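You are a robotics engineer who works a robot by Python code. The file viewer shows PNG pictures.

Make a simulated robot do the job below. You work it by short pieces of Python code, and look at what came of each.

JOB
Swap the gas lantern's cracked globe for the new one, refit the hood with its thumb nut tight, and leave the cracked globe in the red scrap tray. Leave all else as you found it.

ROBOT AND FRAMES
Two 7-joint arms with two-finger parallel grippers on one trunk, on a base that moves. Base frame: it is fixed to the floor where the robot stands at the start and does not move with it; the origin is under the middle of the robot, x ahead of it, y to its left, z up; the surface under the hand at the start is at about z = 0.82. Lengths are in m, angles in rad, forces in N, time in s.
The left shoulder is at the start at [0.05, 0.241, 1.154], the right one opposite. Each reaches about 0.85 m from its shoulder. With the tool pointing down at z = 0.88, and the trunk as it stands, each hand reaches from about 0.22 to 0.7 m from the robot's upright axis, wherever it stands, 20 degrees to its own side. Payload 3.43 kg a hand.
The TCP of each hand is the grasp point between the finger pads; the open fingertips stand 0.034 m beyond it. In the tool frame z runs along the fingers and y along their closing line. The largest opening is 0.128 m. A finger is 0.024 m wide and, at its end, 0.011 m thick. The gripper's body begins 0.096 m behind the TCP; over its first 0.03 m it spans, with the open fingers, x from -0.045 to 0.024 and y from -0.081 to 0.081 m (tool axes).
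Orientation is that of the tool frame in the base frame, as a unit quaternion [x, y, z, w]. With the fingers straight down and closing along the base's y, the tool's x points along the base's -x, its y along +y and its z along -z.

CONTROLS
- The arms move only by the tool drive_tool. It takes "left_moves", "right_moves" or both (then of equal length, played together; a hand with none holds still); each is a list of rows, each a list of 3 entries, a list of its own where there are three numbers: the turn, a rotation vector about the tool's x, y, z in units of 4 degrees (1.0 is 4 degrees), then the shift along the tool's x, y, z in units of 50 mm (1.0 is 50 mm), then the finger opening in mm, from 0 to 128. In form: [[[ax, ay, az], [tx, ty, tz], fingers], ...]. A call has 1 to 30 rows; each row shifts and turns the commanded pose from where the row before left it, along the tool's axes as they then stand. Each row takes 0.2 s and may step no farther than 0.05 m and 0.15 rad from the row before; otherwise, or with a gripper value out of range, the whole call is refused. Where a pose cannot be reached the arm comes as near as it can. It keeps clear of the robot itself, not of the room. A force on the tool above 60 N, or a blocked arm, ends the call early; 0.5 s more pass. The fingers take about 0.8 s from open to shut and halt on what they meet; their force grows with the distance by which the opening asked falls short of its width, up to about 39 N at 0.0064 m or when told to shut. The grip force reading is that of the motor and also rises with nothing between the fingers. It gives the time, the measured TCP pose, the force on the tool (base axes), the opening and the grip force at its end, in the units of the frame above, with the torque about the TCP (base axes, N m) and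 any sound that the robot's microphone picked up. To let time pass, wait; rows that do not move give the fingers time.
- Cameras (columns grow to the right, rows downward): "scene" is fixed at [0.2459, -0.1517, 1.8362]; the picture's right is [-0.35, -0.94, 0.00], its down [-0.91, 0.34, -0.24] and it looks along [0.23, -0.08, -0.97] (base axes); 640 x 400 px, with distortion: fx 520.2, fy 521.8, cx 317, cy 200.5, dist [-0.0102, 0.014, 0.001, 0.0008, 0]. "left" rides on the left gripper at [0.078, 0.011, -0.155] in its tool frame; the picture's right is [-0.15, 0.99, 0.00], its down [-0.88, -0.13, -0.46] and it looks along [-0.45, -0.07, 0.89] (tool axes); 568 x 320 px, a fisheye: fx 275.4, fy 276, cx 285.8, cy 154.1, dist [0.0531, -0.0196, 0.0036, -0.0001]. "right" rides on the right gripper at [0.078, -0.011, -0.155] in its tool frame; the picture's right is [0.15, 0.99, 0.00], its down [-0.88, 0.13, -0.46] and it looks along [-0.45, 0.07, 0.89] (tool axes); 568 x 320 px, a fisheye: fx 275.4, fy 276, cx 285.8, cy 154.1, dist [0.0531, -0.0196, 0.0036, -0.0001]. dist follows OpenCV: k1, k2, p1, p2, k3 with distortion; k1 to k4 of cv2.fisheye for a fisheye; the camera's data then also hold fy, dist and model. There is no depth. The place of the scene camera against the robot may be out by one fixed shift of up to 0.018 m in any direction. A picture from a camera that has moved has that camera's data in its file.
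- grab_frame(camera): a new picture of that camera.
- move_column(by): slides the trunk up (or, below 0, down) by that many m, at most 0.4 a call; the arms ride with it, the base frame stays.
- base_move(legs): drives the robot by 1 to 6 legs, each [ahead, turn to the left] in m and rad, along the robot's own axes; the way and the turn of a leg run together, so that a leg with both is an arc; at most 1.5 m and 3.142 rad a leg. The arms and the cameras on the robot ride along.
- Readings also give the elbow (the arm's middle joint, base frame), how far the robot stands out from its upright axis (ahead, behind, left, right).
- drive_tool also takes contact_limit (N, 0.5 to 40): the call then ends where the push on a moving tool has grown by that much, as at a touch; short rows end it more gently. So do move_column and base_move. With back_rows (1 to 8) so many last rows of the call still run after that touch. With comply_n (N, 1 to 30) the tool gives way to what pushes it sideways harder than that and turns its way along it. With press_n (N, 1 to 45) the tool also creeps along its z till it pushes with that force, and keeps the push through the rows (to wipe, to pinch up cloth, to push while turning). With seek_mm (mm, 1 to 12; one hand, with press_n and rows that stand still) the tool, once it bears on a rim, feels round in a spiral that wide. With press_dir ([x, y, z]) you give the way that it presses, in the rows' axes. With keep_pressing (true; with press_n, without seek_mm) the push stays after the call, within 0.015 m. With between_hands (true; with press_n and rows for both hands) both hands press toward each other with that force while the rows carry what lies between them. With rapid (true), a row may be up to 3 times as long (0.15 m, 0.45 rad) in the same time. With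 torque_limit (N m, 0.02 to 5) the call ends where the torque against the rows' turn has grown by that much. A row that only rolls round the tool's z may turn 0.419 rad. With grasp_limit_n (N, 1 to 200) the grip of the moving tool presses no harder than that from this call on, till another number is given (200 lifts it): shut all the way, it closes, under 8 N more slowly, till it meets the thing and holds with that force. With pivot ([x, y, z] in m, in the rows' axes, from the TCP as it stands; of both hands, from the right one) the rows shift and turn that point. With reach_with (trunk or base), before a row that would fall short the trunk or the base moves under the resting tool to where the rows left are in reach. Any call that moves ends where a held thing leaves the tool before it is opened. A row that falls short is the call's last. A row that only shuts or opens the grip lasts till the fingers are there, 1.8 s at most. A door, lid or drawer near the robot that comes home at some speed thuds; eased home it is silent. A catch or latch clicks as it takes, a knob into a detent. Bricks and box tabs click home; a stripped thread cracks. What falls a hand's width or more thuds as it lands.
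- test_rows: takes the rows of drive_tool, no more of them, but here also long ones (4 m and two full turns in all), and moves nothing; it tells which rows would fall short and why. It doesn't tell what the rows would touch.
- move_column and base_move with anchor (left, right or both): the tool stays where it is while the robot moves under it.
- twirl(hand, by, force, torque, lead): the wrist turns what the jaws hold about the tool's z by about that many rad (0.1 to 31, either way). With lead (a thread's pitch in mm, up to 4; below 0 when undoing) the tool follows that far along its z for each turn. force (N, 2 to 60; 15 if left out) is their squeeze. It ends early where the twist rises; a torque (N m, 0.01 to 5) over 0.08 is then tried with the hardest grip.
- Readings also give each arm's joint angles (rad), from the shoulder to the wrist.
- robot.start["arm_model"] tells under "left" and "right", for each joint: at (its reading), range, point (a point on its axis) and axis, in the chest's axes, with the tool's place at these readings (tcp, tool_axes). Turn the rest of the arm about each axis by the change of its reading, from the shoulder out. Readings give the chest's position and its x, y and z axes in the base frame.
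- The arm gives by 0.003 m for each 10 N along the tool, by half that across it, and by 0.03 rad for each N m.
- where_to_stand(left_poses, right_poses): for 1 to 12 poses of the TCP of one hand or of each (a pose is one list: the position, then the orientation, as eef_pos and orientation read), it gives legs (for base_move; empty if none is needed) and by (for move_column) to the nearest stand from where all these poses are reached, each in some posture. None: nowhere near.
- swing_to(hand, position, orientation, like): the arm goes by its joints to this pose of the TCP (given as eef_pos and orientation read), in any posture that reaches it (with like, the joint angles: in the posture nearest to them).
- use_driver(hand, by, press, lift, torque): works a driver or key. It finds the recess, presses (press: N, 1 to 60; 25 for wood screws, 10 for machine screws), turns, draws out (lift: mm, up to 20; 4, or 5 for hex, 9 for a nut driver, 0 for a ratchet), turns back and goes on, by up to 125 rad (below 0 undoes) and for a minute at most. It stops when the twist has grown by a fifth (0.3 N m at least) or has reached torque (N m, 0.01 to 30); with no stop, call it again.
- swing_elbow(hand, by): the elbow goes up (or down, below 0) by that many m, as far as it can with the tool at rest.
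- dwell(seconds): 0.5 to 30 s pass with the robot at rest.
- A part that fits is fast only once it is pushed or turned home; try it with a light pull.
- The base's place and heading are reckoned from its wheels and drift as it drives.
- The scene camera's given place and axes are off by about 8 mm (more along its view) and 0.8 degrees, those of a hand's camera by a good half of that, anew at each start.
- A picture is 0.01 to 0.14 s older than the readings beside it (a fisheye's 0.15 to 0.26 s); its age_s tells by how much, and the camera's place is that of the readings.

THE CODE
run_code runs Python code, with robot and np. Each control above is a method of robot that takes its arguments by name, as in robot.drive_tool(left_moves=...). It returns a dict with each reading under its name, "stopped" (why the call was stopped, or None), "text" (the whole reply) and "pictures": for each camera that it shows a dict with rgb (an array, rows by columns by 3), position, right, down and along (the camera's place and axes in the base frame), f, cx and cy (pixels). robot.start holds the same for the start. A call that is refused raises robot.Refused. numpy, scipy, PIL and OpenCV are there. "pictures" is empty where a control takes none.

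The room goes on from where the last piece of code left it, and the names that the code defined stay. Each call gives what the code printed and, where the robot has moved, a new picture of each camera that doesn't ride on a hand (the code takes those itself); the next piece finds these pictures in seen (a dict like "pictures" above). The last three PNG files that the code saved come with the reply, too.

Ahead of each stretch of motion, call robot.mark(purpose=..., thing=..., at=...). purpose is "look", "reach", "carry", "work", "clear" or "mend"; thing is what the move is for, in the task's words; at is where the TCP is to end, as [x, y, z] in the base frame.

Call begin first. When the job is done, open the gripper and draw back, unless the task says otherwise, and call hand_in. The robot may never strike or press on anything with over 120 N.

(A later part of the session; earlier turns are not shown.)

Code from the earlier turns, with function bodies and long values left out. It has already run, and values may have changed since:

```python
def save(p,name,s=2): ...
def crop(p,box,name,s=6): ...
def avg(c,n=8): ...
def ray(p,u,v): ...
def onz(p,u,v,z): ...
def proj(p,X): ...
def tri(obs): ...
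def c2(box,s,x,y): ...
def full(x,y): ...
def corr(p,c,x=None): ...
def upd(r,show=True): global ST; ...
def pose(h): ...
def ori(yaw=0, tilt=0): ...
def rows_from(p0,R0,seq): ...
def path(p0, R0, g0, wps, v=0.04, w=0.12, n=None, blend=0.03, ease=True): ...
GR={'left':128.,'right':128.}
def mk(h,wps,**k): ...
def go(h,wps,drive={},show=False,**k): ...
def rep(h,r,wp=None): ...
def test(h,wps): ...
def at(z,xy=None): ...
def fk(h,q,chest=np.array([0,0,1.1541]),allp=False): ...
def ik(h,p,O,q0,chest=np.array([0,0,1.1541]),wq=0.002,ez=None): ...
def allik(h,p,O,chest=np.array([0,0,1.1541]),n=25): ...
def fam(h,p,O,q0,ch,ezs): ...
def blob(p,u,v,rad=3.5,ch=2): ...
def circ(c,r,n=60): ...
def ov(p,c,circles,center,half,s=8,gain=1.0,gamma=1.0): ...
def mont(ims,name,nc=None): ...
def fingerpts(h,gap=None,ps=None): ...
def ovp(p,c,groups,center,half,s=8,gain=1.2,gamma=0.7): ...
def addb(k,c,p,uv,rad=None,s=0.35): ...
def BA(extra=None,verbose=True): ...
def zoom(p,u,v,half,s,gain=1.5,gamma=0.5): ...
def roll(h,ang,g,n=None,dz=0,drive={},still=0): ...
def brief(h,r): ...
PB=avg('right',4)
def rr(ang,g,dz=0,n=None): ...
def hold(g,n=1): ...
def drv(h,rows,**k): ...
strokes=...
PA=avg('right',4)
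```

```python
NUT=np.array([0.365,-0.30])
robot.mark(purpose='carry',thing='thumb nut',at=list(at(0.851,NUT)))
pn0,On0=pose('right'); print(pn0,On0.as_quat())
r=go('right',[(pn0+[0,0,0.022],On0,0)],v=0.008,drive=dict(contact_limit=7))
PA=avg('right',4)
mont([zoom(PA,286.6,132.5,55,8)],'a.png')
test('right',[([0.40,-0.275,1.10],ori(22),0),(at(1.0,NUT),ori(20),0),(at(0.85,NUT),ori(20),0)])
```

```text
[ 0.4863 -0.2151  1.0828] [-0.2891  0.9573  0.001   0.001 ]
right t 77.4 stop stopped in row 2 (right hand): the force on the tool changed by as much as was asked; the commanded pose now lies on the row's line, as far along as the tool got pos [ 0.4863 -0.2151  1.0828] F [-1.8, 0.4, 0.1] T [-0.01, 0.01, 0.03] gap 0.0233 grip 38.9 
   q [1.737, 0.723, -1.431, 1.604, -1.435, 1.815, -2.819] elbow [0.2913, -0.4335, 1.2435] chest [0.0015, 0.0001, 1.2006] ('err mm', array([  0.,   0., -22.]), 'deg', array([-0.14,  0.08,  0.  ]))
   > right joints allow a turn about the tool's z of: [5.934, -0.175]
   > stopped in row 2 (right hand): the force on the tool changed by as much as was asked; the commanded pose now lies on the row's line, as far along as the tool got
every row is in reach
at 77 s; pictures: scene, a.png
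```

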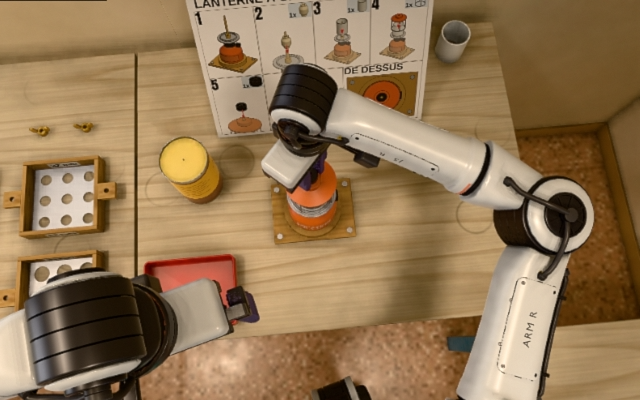

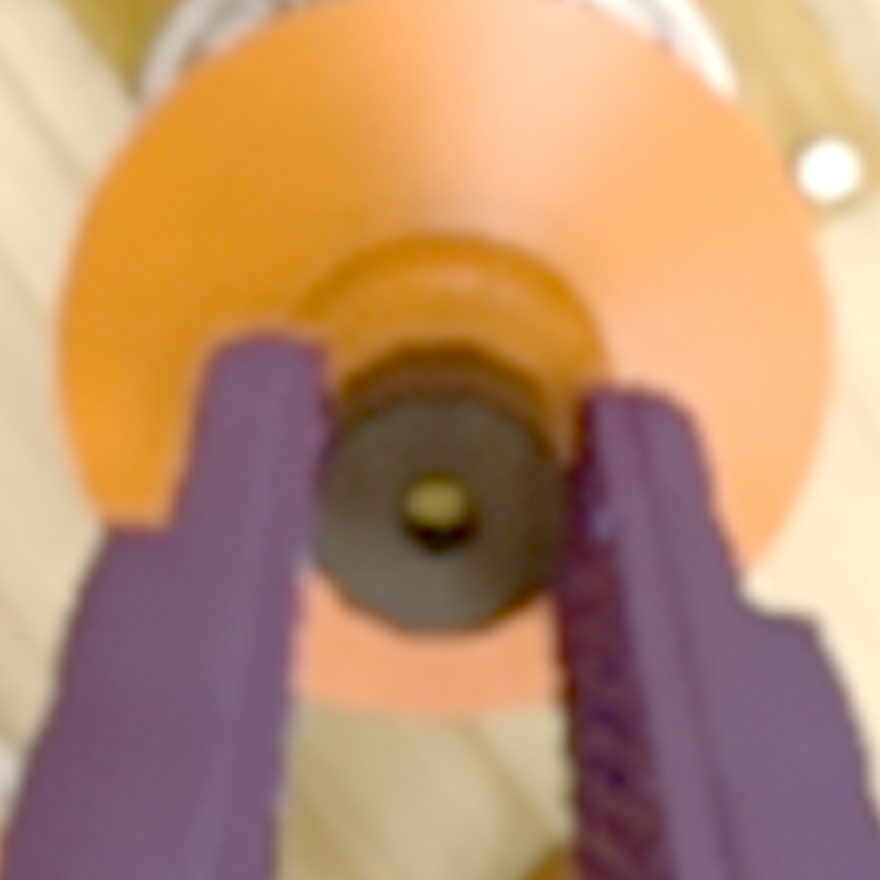

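```python
robot.mark(purpose='work',thing='thumb nut',at=list(at(1.085)))
r=drv('right',hold(33)+rr(5.6,33,0.0015)+hold(0))
r=drv('right',rr(-5.6,0,-0.003)[:14]+hold(0,2)); strokes+=1
PA=avg('right',4)
mont([zoom(PB,286.6,142.5,45,9),zoom(PA,286.6,142.5,45,9)],'a.png'); print(strokes,r['chest position'])
```

```text
t 82.4 None [ 0.4871 -0.2135  1.082 ] yaw -1.869 F [1.1, -0.4, 0.1] T [0.03, 0.0, -0.02] gap 0.0238 grip 38.8 j7 2.745 []
t 85.7 None [ 0.4864 -0.2153  1.083 ] yaw -2.551 F [0.68, 2.04, -2.23] T [0.31, 0.01, 0.0] gap 0.023 grip 39.1 j7 -2.826 []
4 [0.0008, 0.0015, 1.1973]
at 86 s; pictures: scene, a.png
```

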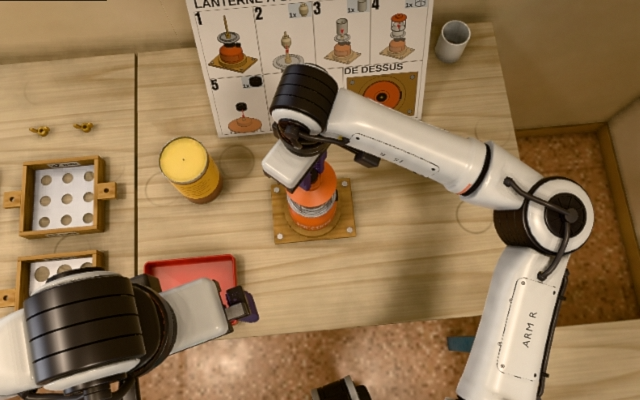

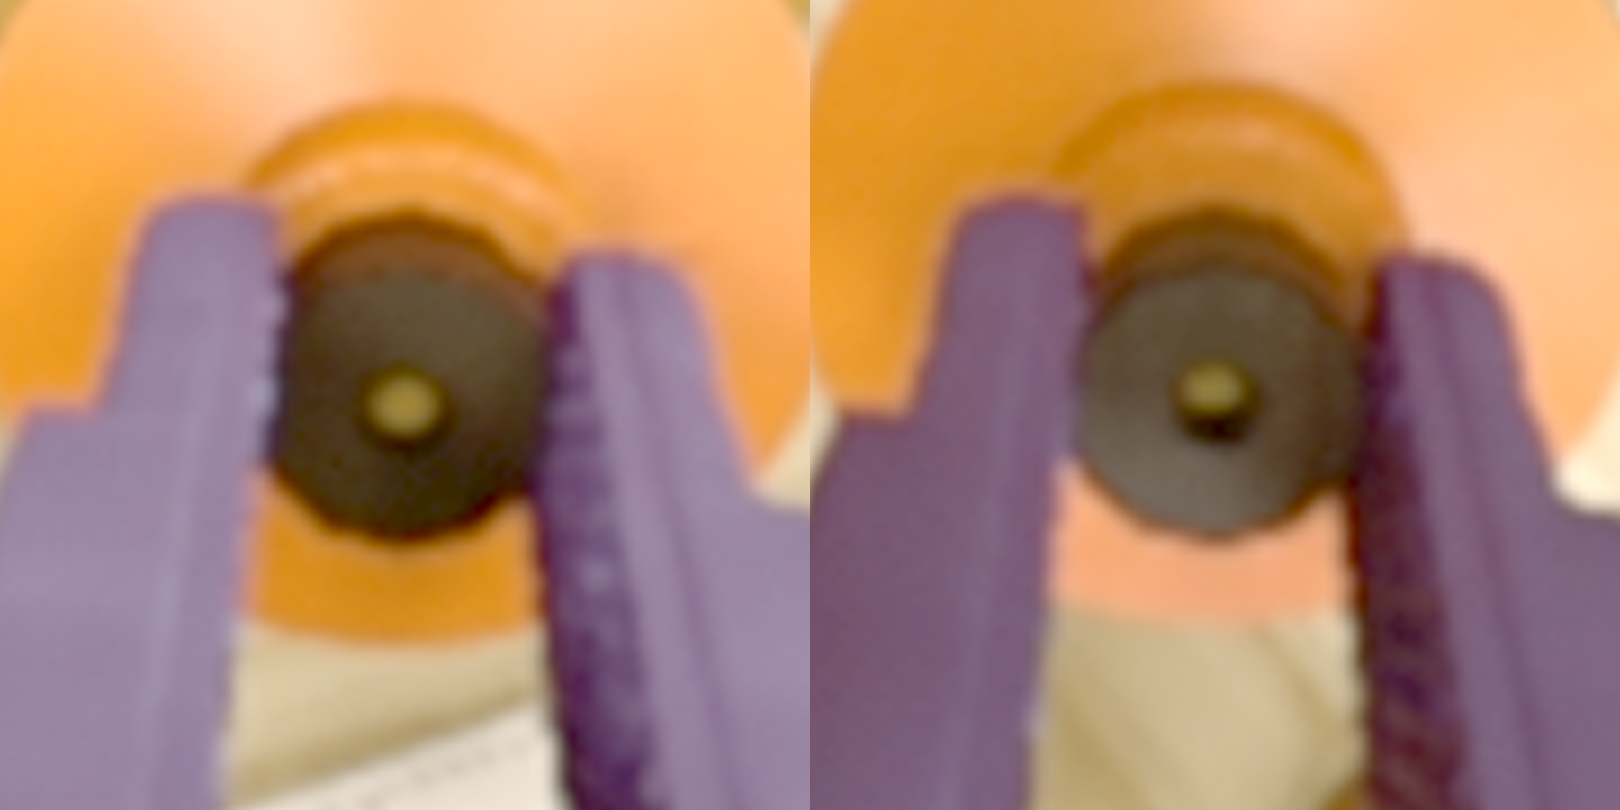

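```python
for i in range(5):
    r=drv('right',hold(33)+rr(5.6,33,0.0021)+hold(0)); z0=r['right_eef_pos'][2]
    r=drv('right',rr(-5.6,0,-0.003)[:14]+hold(0,2)); strokes+=1
    F=np.array(r['right_mean force']);T=np.array(r['right_wrist_torque']); print('   rise',r['right_eef_pos'][2]-z0,r['chest position'],r['right_orientation'])
    if r['stopped'] or (F[2]>-1.2 and np.linalg.norm(T)<0.1): break
PA=avg('right',4)
mont([zoom(PB,286.6,142.5,45,9),zoom(PA,286.6,142.5,45,9)],'a.png'); print(strokes)
```

```text
t 90.5 None [ 0.4862 -0.2152  1.0829] yaw -1.87 F [-0.1, 1.0, 1.0] T [-0.02, 0.0, -0.04] gap 0.0238 grip 39.3 j7 2.74 []
t 93.8 None [ 0.4857 -0.2157  1.0841] yaw -2.555 F [-0.04, -0.09, 0.12] T [-0.04, 0.02, 0.02] gap 0.0237 grip 39.2 j7 -2.822 []
   rise 0.0012000000000000899 [0.0004, -0.0005, 1.198] [-0.289, 0.957, -0.002, -0.001]
5
at 94 s; pictures: scene, a.png
```

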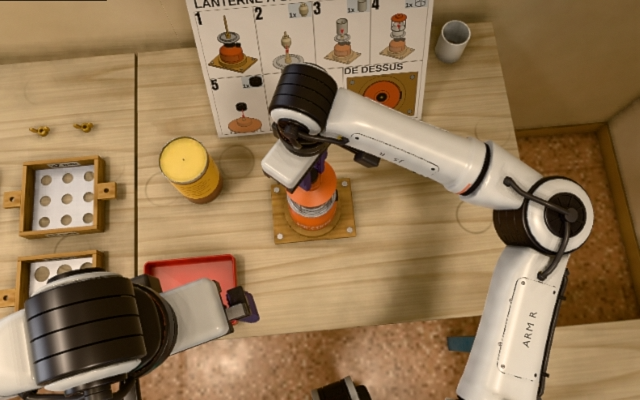

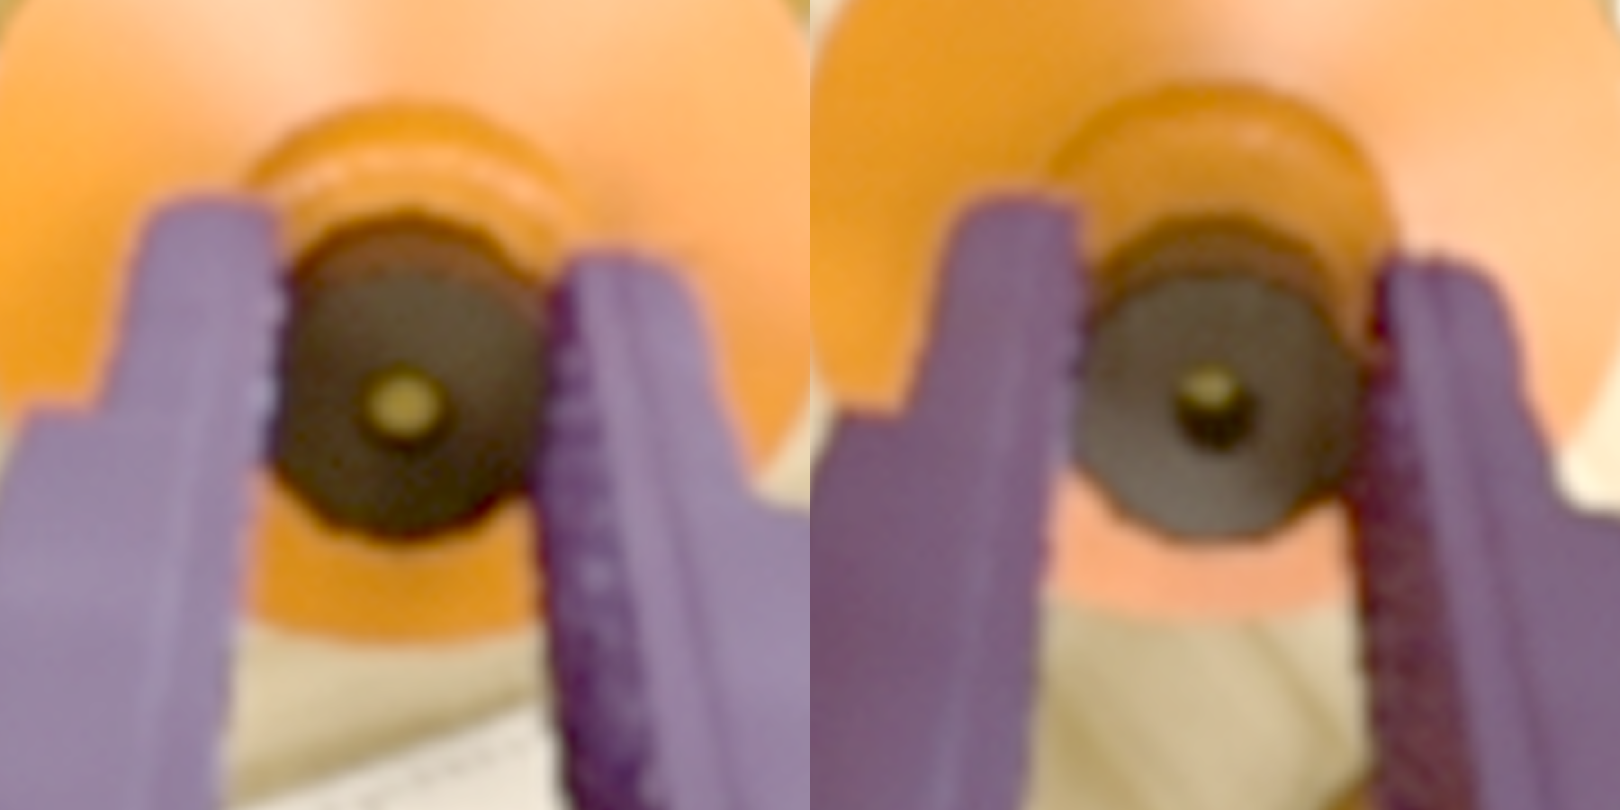

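```python
robot.mark(purpose='carry',thing='thumb nut',at=list(at(0.851,NUT)))
pn0,On0=pose('right'); PN0=PA; print(pn0,On0.as_quat())
r=go('right',[(pn0+[0,0,0.02],On0,0)],v=0.008,drive=dict(contact_limit=7))
PA=avg('right',4)
mont([zoom(PA,286.6,132.5,55,8)],'a.png')
```

```text
[ 0.4857 -0.2157  1.0841] [-0.2891  0.9573 -0.002  -0.001 ]
right t 95.1 stop None pos [ 0.4859 -0.2141  1.1048] F [-0.5, 0.4, 0.1] T [0.02, 0.01, -0.02] gap 0.0237 grip 38.8 
   q [1.772, 0.705, -1.408, 1.573, -1.412, 1.864, -2.826] elbow [0.2921, -0.4251, 1.2508] chest [0.0004, -0.0004, 1.198] ('err mm', array([0.2, 1.6, 0.7]), 'deg', array([ 0.11,  0.03, -0.  ]))
   > right joints allow a turn about the tool's z of: [5.934, -0.175]
at 95 s; pictures: scene, a.png
```

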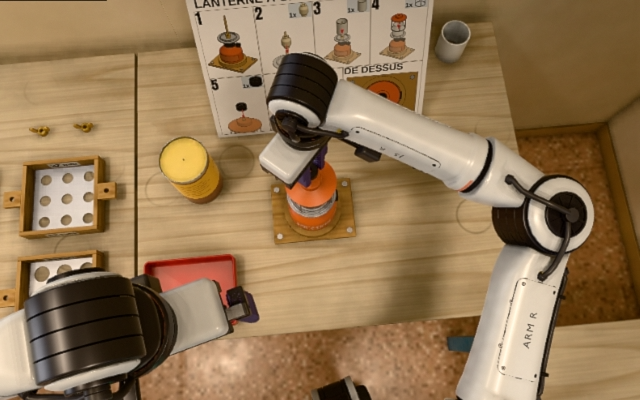

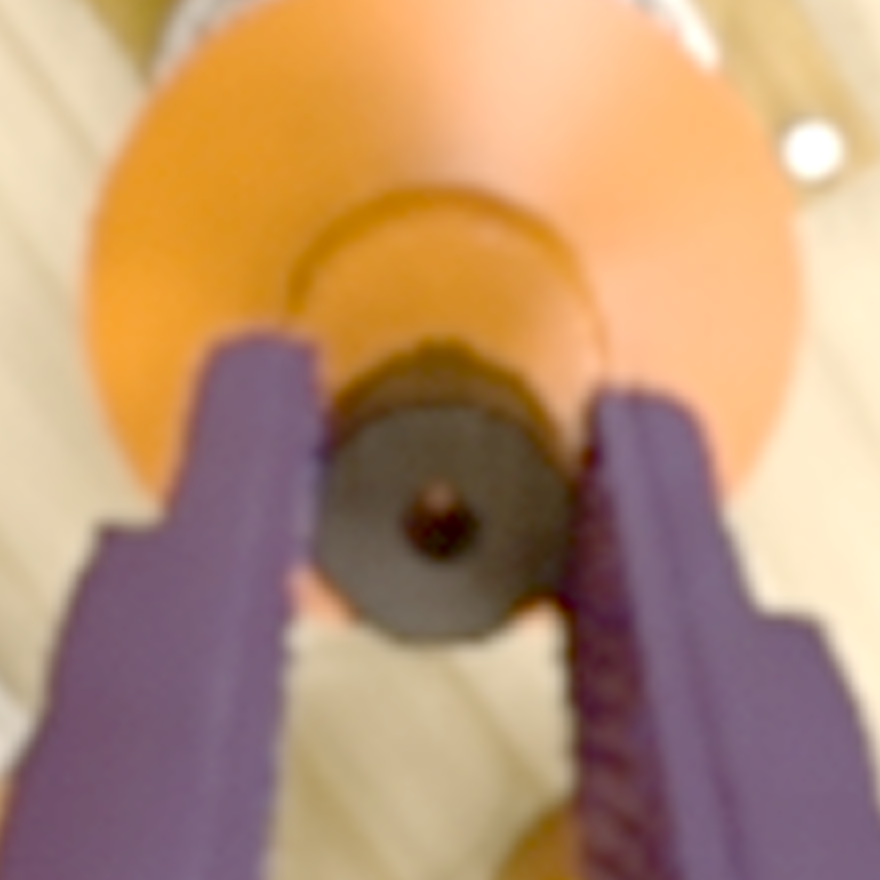

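```python
r=go('right',[([0.385,-0.288,1.11],ori(22),0),(at(1.0,NUT),ori(20),0),(at(0.865,NUT),ori(20),0)],blend=0.04)
r=go('right',[(at(0.843,NUT),ori(20),0)],v=0.004,ease=False,drive=dict(contact_limit=3))
PA=avg('right',4)
mont([zoom(PA,286.6,132.5,55,8)],'a.png')
```

```text
right t 97.9 stop None pos [ 0.3667 -0.3009  0.864 ] F [-0.1, 0.4, -0.8] T [-0.05, -0.02, 0.02] gap 0.0237 grip 38.8 
   q [1.37, 1.203, -1.682, 2.108, -1.792, 1.354, -2.56] elbow [0.1781, -0.5227, 1.1721] chest [0.001, 0.0001, 1.1992] ('err mm', array([ 1.7, -0.9, -1. ]), 'deg', array([0.  , 0.  , 0.28]))
   > right joints allow a turn about the tool's z of: [5.585, -0.349]
right t 99.3 stop stopped in row 5 (right hand): the force on the tool changed by as much as was asked; the commanded pose now lies on the row's line, as far along as the tool got pos [ 0.3656 -0.3021  0.8549] F [-0.4, 0.1, 0.6] T [0.03, 0.0, 0.01] gap 0.0237 grip 39.1 
   q [1.347, 1.199, -1.689, 2.101, -1.813, 1.335, -2.559] elbow [0.1771, -0.5224, 1.1665] chest [0.0009, 0.0002, 1.1991] ('err mm', array([ 0.6, -2.1, 11.9]), 'deg', array([0.  , 0.  , 0.28]))
   > right joints allow a turn about the tool's z of: [5.585, -0.349]
   > stopped in row 5 (right hand): the force on the tool changed by as much as was asked; the commanded pose now lies on the row's line, as far along as the tool got
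at 99 s; pictures: scene, a.png
```

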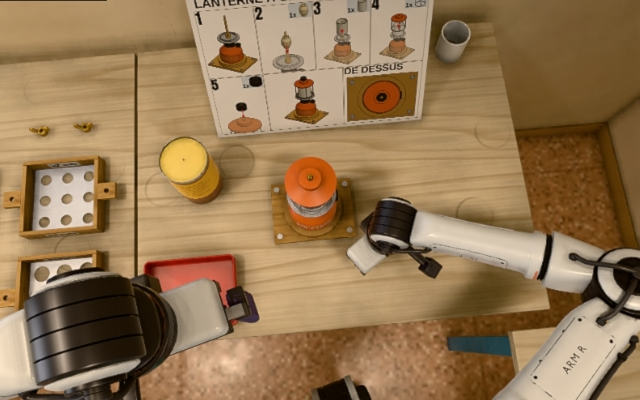

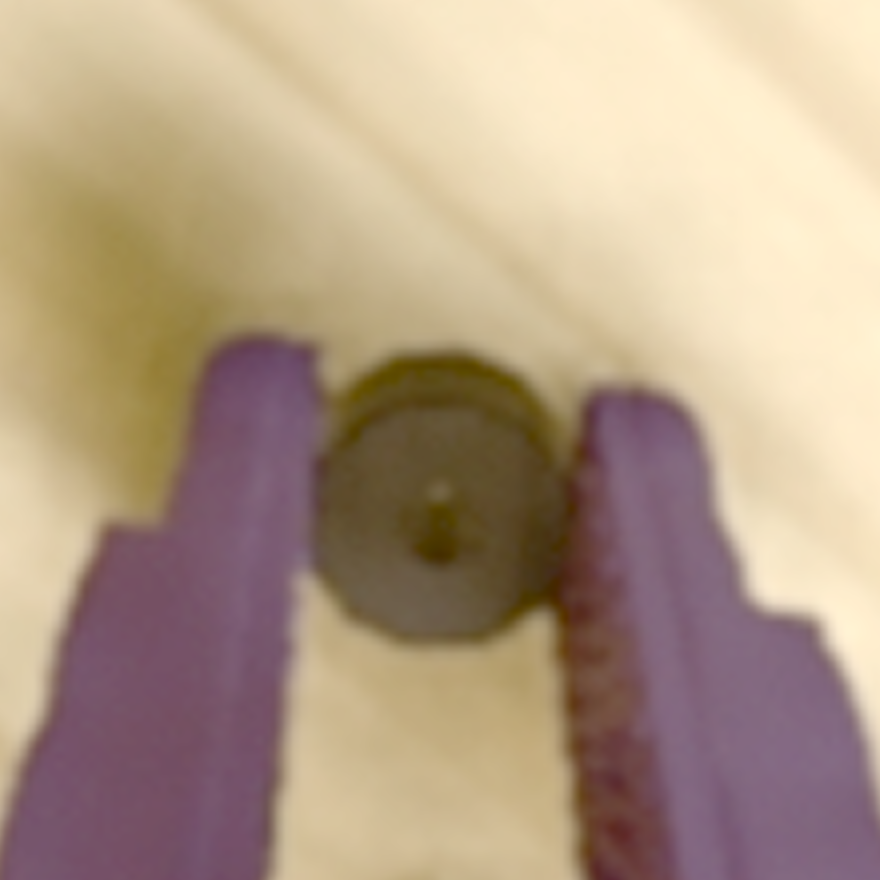

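```python
pNut,ONut=pose('right'); PNUT=PA
SC0=avg('scene',8)
robot.mark(purpose='clear',thing='thumb nut',at=list(at(0.90,NUT)))
r=drv('right',hold(40))
robot.mark(purpose='reach',thing='hood',at=list(at(1.066)))
r=go('right',[(at(1.06,pNut),ori(14),46),([0.42,-0.265,1.125],ori(6),50),(at(1.125),ori(0),50),(at(1.092),ori(0),50)],blend=0.03)
r=upd(robot.dwell(seconds=0.5),False)
P7={c:avg(c,6) for c in ['scene','left','right']}
cs=[(at(1.041),0.0165),(at(1.027),0.0165),(at(1.019),0.042),(at(1.052),0.003)]
mont([ov(P7['right'],'right',cs,at(1.035),60,7,1.2,0.7),ov(P7['left'],'left',cs,at(1.035),35,12,1.2,0.7)],'a.png')
mont([zoom(SC0,310,180,32,12,1.1,0.8),zoom(P7['right'],286,128,32,12,1.1,0.8)],'b.png')
```

```text
t 100.1 None [ 0.3656 -0.3021  0.8549] yaw -2.798 F [-0.24, -0.13, 0.48] T [0.02, -0.01, -0.01] gap 0.04 grip 0.1 j7 -2.55 []
right t 103.1 stop None pos [ 0.4835 -0.2144  1.0918] F [-0.4, -0.3, 0.1] T [0.03, -0.02, -0.01] gap 0.0499 grip 0.1 
   q [1.854, 0.726, -1.553, 1.6, -1.351, 1.766, -2.246] elbow [0.2851, -0.4323, 1.2634] chest [0.0005, -0.0002, 1.1976] ('err mm', array([-2.4,  1.4, -0.2]), 'deg', array([ 0.23, -0.11,  0.  ]))
   > right joints allow a turn about the tool's z of: [5.585, -0.698]
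at 104 s; pictures: scene, a.png, b.png
```

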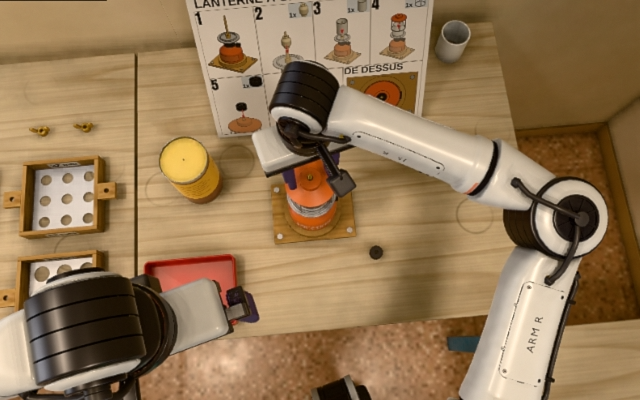

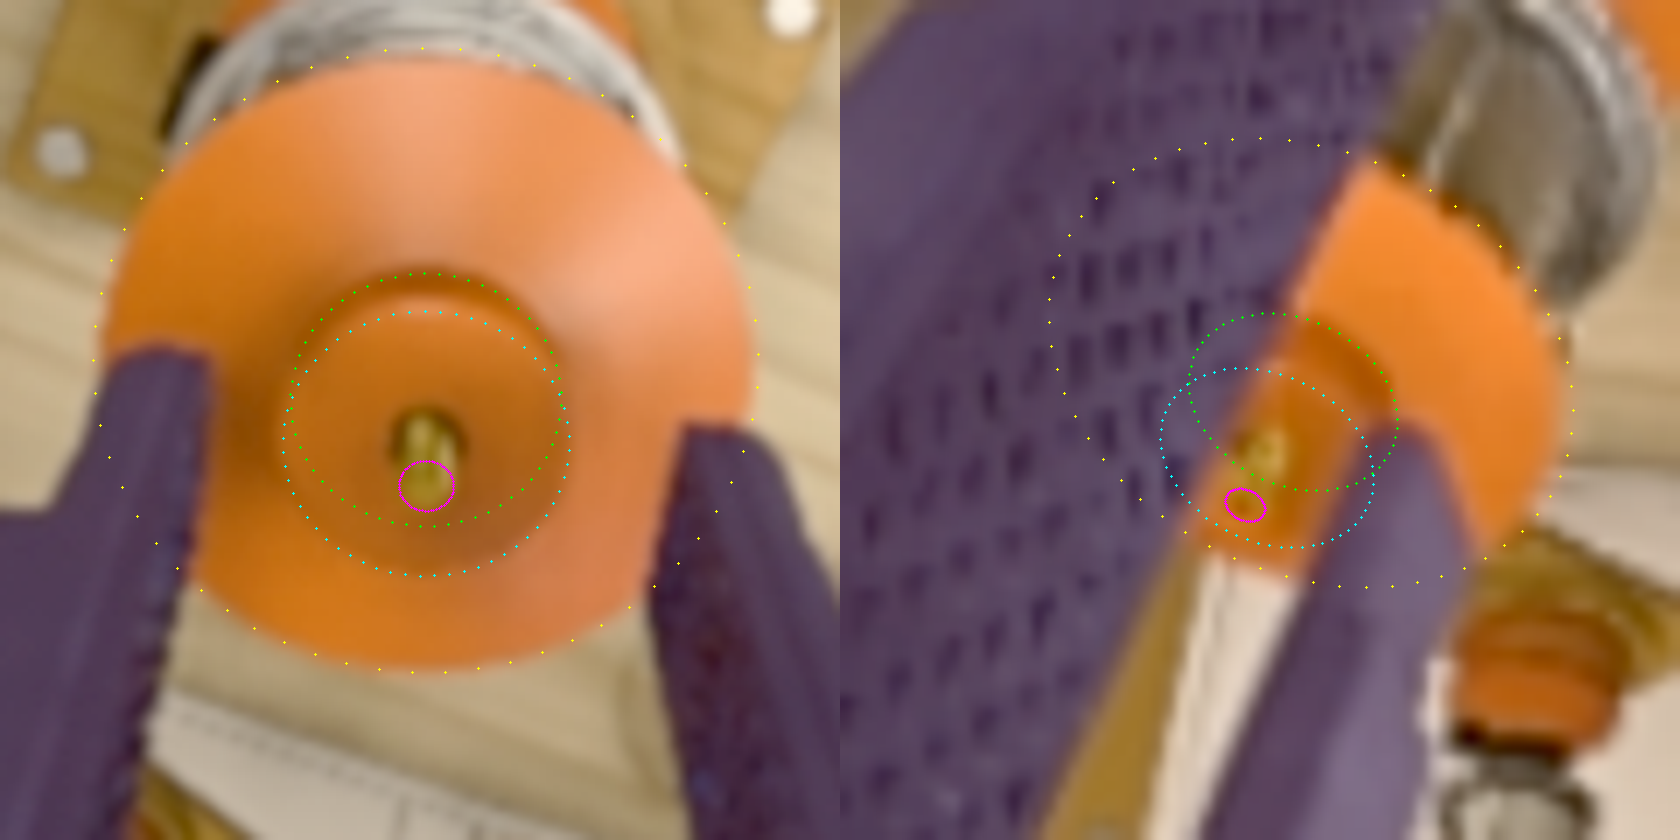

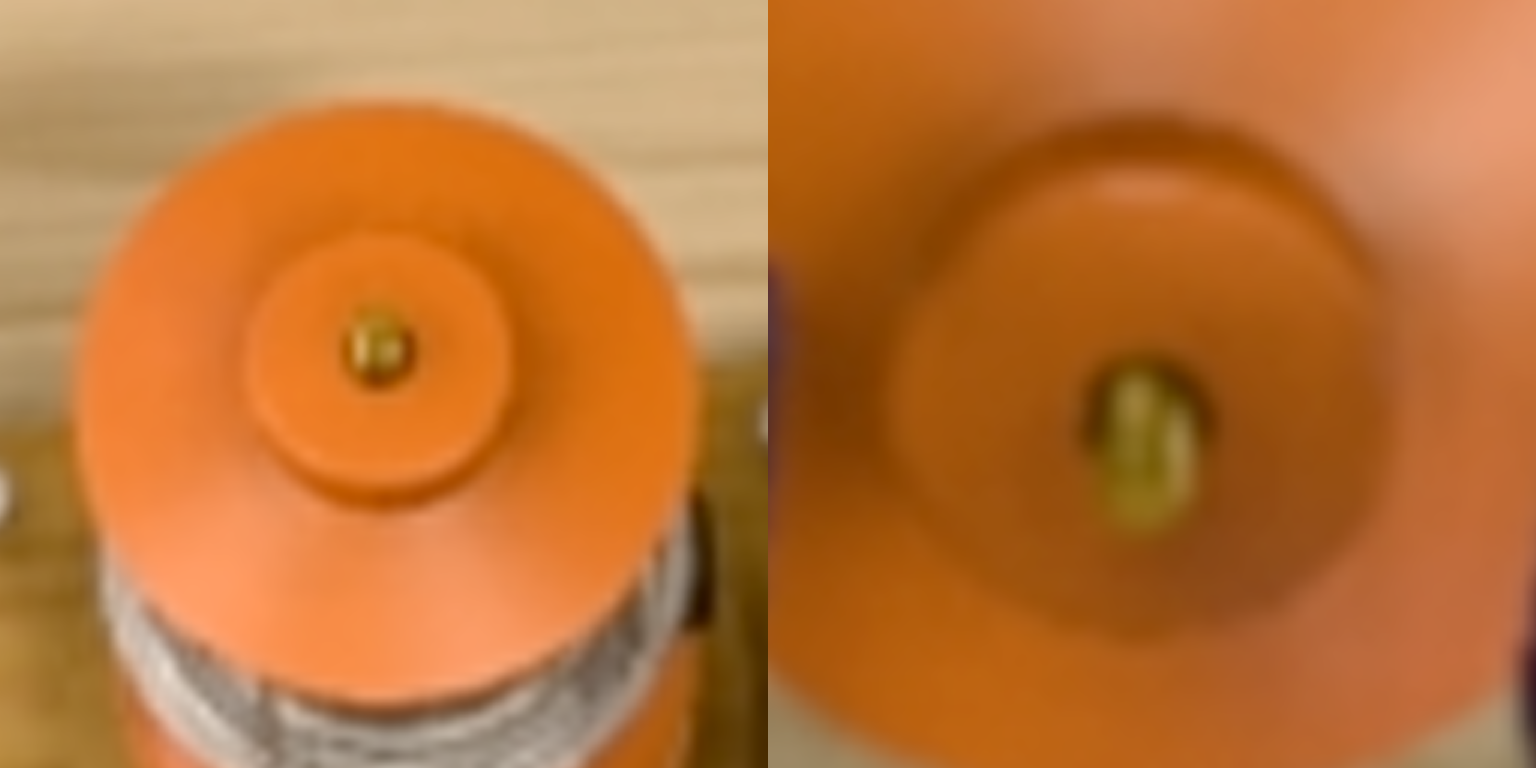

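```python
p0,O0=pose('right')
rows=mk('right',[(at(1.065),ori(0),44)],v=0.015)+hold(0)+hold(0,2)
r=drv('right',rows,grasp_limit_n=30); print(r['right_orientation'])
P8={c:avg(c,6) for c in ['scene','left','right']}
mont([ov(P8['right'],'right',cs,at(1.035),60,7,1.2,0.7),ov(P8['left'],'left',cs,at(1.035),35,12,1.2,0.7)],'a.png')
HOOD=np.array([0.42,-0.405])
test('right',[(at(1.19),ori(0),0),([0.44,-0.35,1.19],ori(0),0),(at(1.1,HOOD),ori(0),0),(at(0.93,HOOD),ori(0),0)])
```

```text
t 105.6 None [ 0.4869 -0.2149  1.0653] yaw -3.14 F [-0.21, -0.01, 0.08] T [0.0, -0.02, 0.04] gap 0.0351 grip 26.9 j7 -2.246 []
[-0.001, 1.0, -0.004, -0.002]
every row is in reach
at 106 s; pictures: scene, a.png
```

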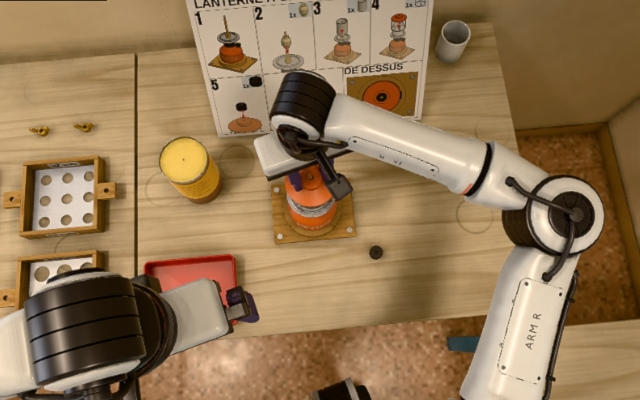

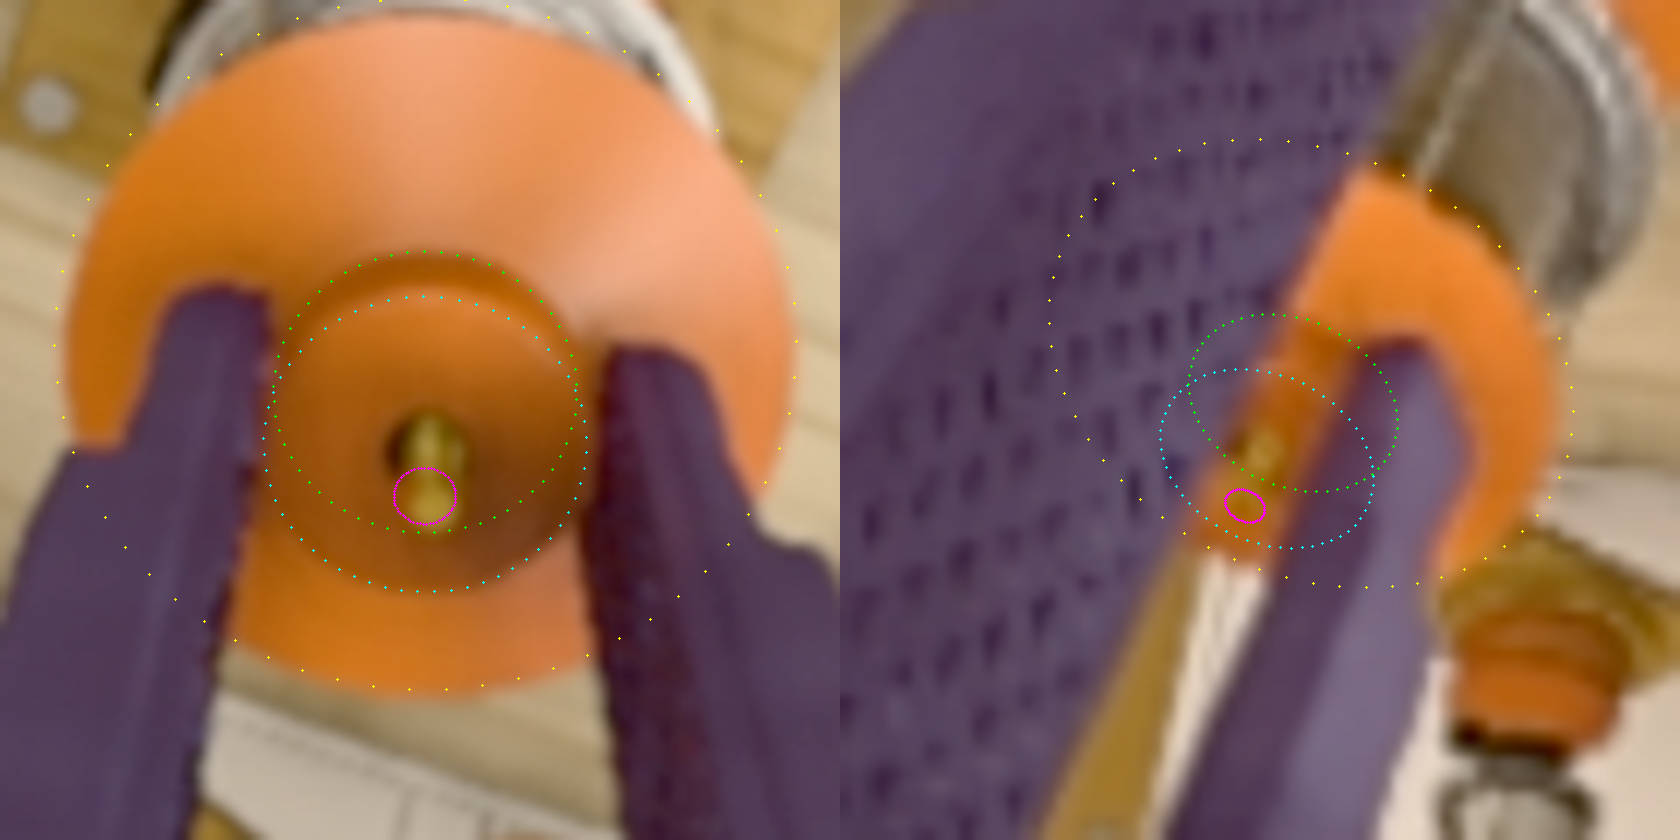

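```python
robot.mark(purpose='carry',thing='hood',at=list(at(0.94,HOOD)))
ph0,Oh0=pose('right')
r=go('right',[(at(1.125),ori(0),0)],v=0.006,ease=False,drive=dict(contact_limit=6))
P9={c:avg(c,6) for c in ['scene','left','right']}
mont([ovp(P9['right'],'right',[],at(1.06),80,5),ovp(P9['left'],'left',[],at(1.02),50,8)],'a.png')
```

```text
right t 108.4 stop None pos [ 0.4877 -0.2155  1.1235] F [-0.6, -0.9, -0.3] T [0.04, 0.01, -0.01] gap 0.0351 grip 26.5 
   q [1.881, 0.705, -1.518, 1.548, -1.332, 1.824, -2.264] elbow [0.2868, -0.4263, 1.2807] chest [-0.0011, -0.0002, 1.2033] ('err mm', array([ 1.8,  0.3, -1.5]), 'deg', array([0.23, 0.  , 0.11]))
   > right joints allow a turn about the tool's z of: [5.411, -0.698]
at 108 s; pictures: scene, a.png
```

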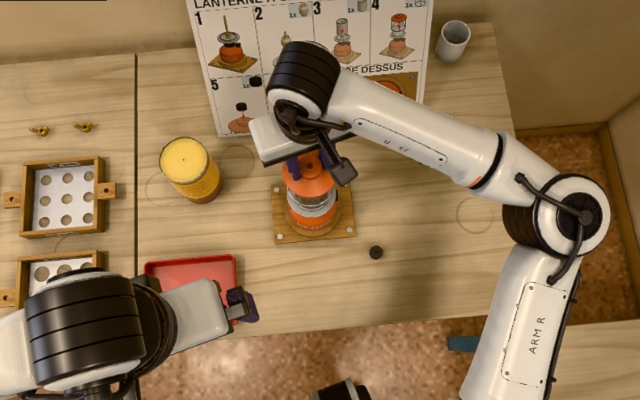

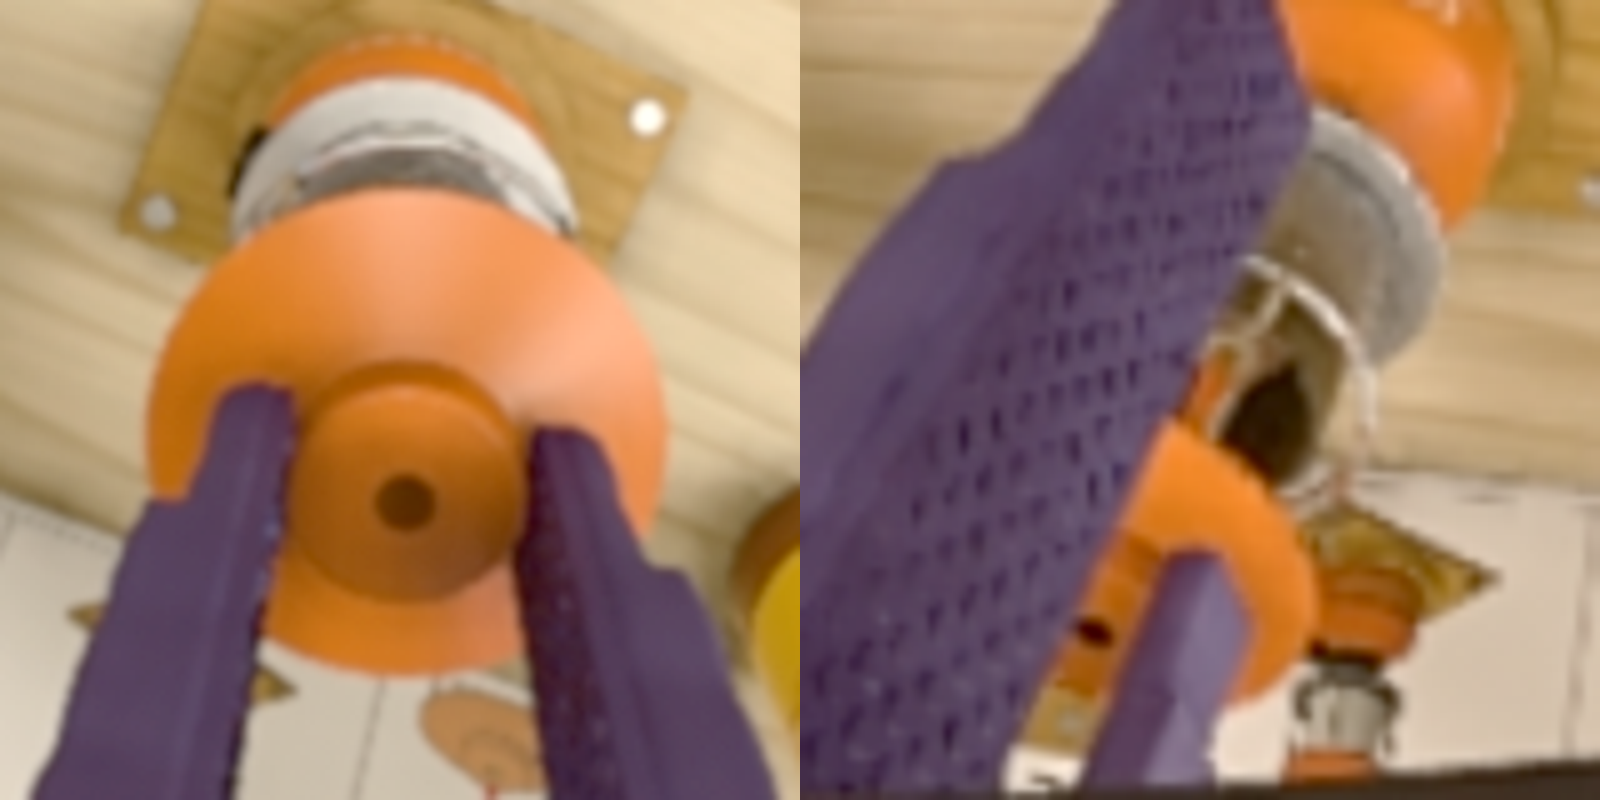

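```python
r=go('right',[(at(1.195),ori(0),0)],v=0.015)
P10={c:avg(c,6) for c in ['scene','left','right']}
p,O=pose('right')
cs=[(at(p[2]-0.046,p),0.042),(at(p[2]-0.12,p),0.036),(at(1.052),0.003),(at(1.022),0.029),(at(0.942),0.029),(at(0.942),0.042)]
mont([ov(P10['right'],'right',cs,at(1.1),90,5,1.2,0.7),ov(P10['left'],'left',cs,at(1.03),64,7,1.2,0.7)],'a.png')
mont([ov(P10['scene'],'scene',cs,at(1.05),60,7,1.1,0.8),ov(P10['left'],'left',[],at(1.03),64,7,1.2,0.7)],'b.png')
```

```text
right t 109.9 stop None pos [ 0.4838 -0.2168  1.1966] F [-0.1, 0.4, -0.7] T [0.01, -0.04, -0.01] gap 0.0351 grip 26.4 
   q [2.136, 0.641, -1.696, 1.41, -1.15, 1.85, -2.342] elbow [0.2706, -0.4091, 1.3442] chest [0.0003, -0.0005, 1.2038] ('err mm', array([-2.1, -1. ,  1.6]), 'deg', array([0.23, 0.  , 0.11]))
   > right joints allow a turn about the tool's z of: [5.585, -0.698]
at 110 s; pictures: scene, a.png, b.png
```

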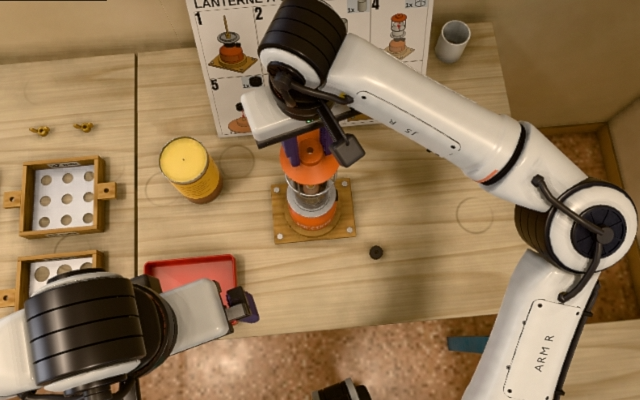

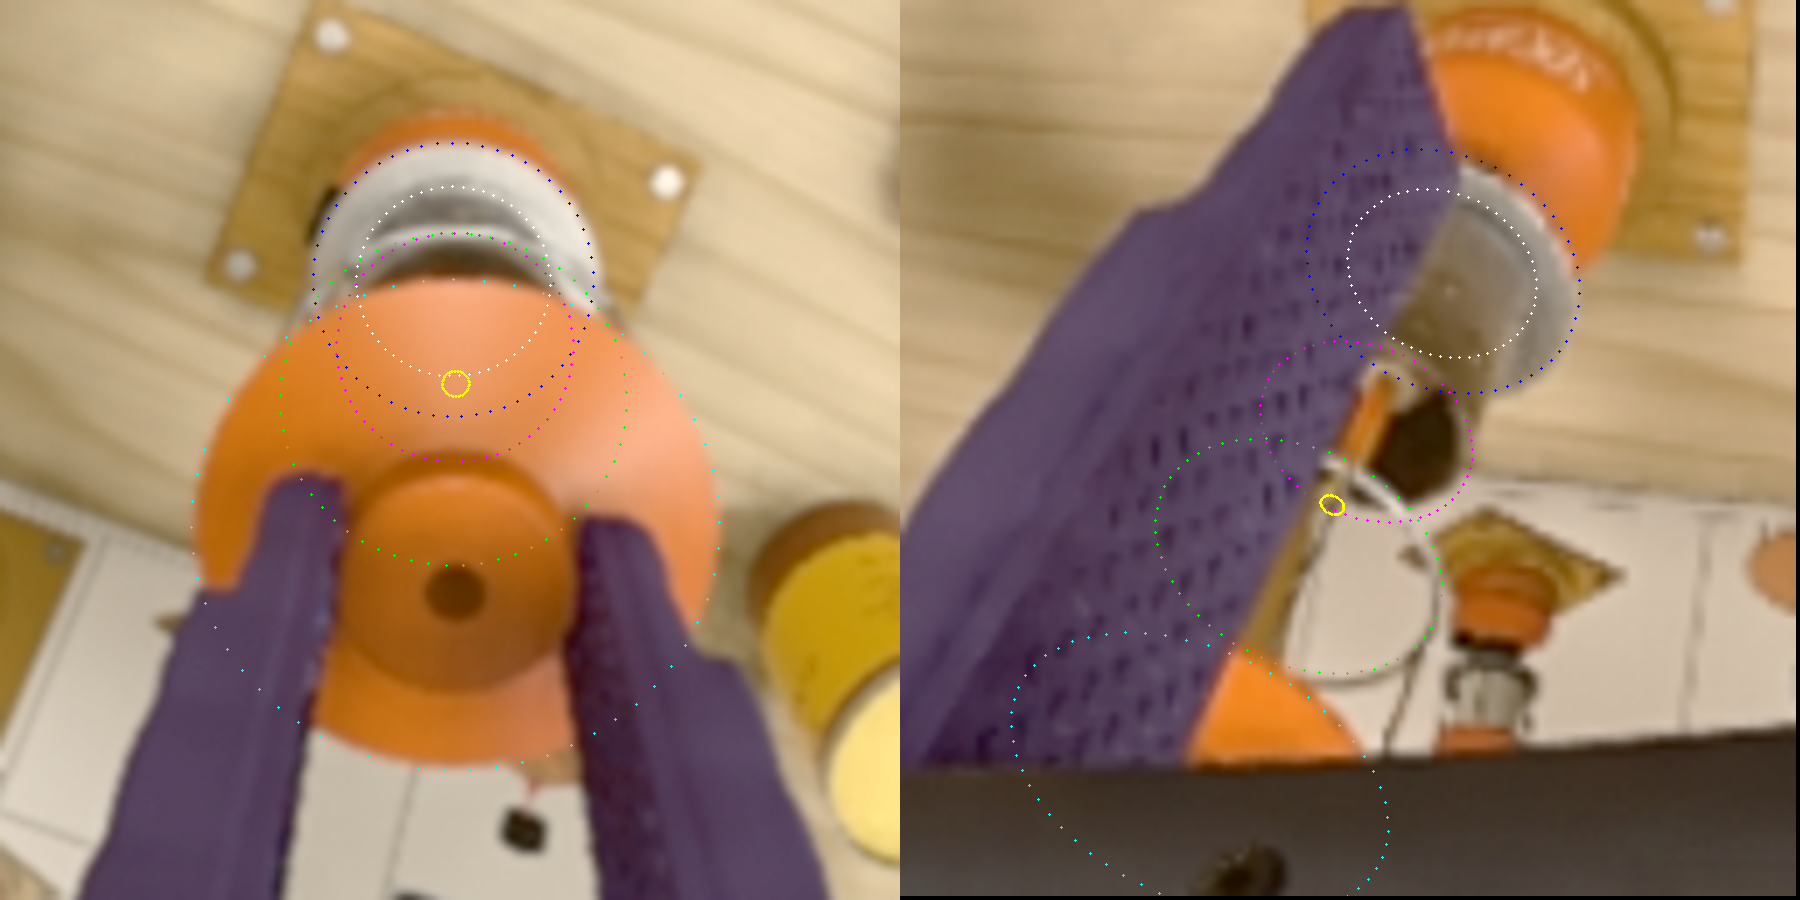

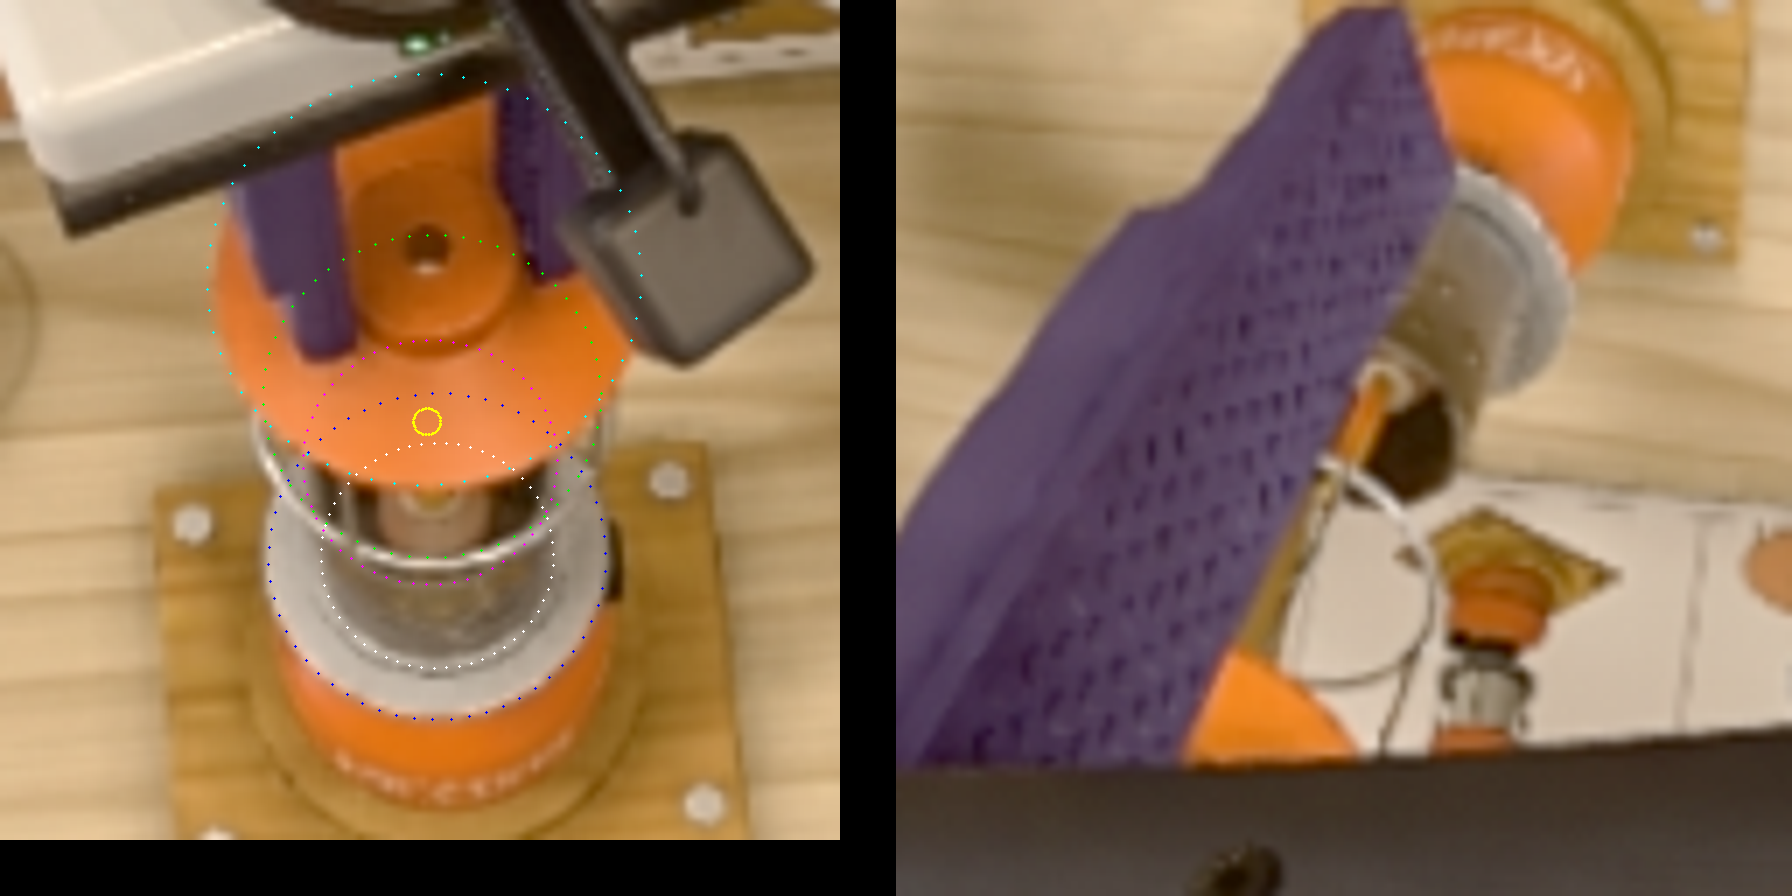

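```python
r=go('right',[([0.435,-0.36,1.19],ori(0),0),(at(1.09,HOOD),ori(0),0),(at(0.956,HOOD),ori(0),0)],v=0.035,blend=0.04)
r=go('right',[(at(0.928,HOOD),ori(0),0)],v=0.004,ease=False,drive=dict(contact_limit=3))
P11={c:avg(c,8) for c in ['scene','left','right']}
cs=[(at(1.052),0.003),(at(1.020),0.029),(at(0.942),0.029),(at(0.942),0.042)]
mont([ov(P11['scene'],'scene',cs,at(0.99),40,10,1.1,0.8),ov(P11['scene'],'scene',[],at(0.99),40,10,1.1,0.8)],'a.png')
save(P11['right'],'b.png',2.5)
```

```text
right t 112.9 stop None pos [ 0.4223 -0.4068  0.9565] F [0.4, 0.4, -1.1] T [-0.01, -0.01, 0.01] gap 0.0351 grip 26.1 
   q [1.799, 1.293, -1.883, 1.817, -1.536, 1.468, -2.623] elbow [0.1511, -0.5343, 1.2245] chest [0.0003, -0.0009, 1.2051] ('err mm', array([ 2.3, -1.8,  0.5]), 'deg', array([-0.23,  0.  , -0.46]))
   > right joints allow a turn about the tool's z of: [5.585, -0.349]
right t 115.2 stop stopped in row 8 (right hand): the force on the tool changed by as much as was asked; the commanded pose now lies on the row's line, as far along as the tool got pos [ 0.4195 -0.4055  0.9314] F [-0.1, -0.2, 0.0] T [-0.07, -0.02, 0.03] gap 0.0351 grip 26.9 
   q [1.833, 1.288, -1.991, 1.826, -1.545, 1.393, -2.623] elbow [0.1544, -0.5329, 1.2191] chest [0.0001, -0.0008, 1.2023] ('err mm', array([-0.5, -0.5,  3.4]), 'deg', array([-0.11, -0.11,  0.11]))
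   > right joints allow a turn about the tool's z of: [5.585, -0.349]
   > stopped in row 8 (right hand): the force on the tool changed by as much as was asked; the commanded pose now lies on the row's line, as far along as the tool got
at 115 s; pictures: scene, a.png, b.png
```

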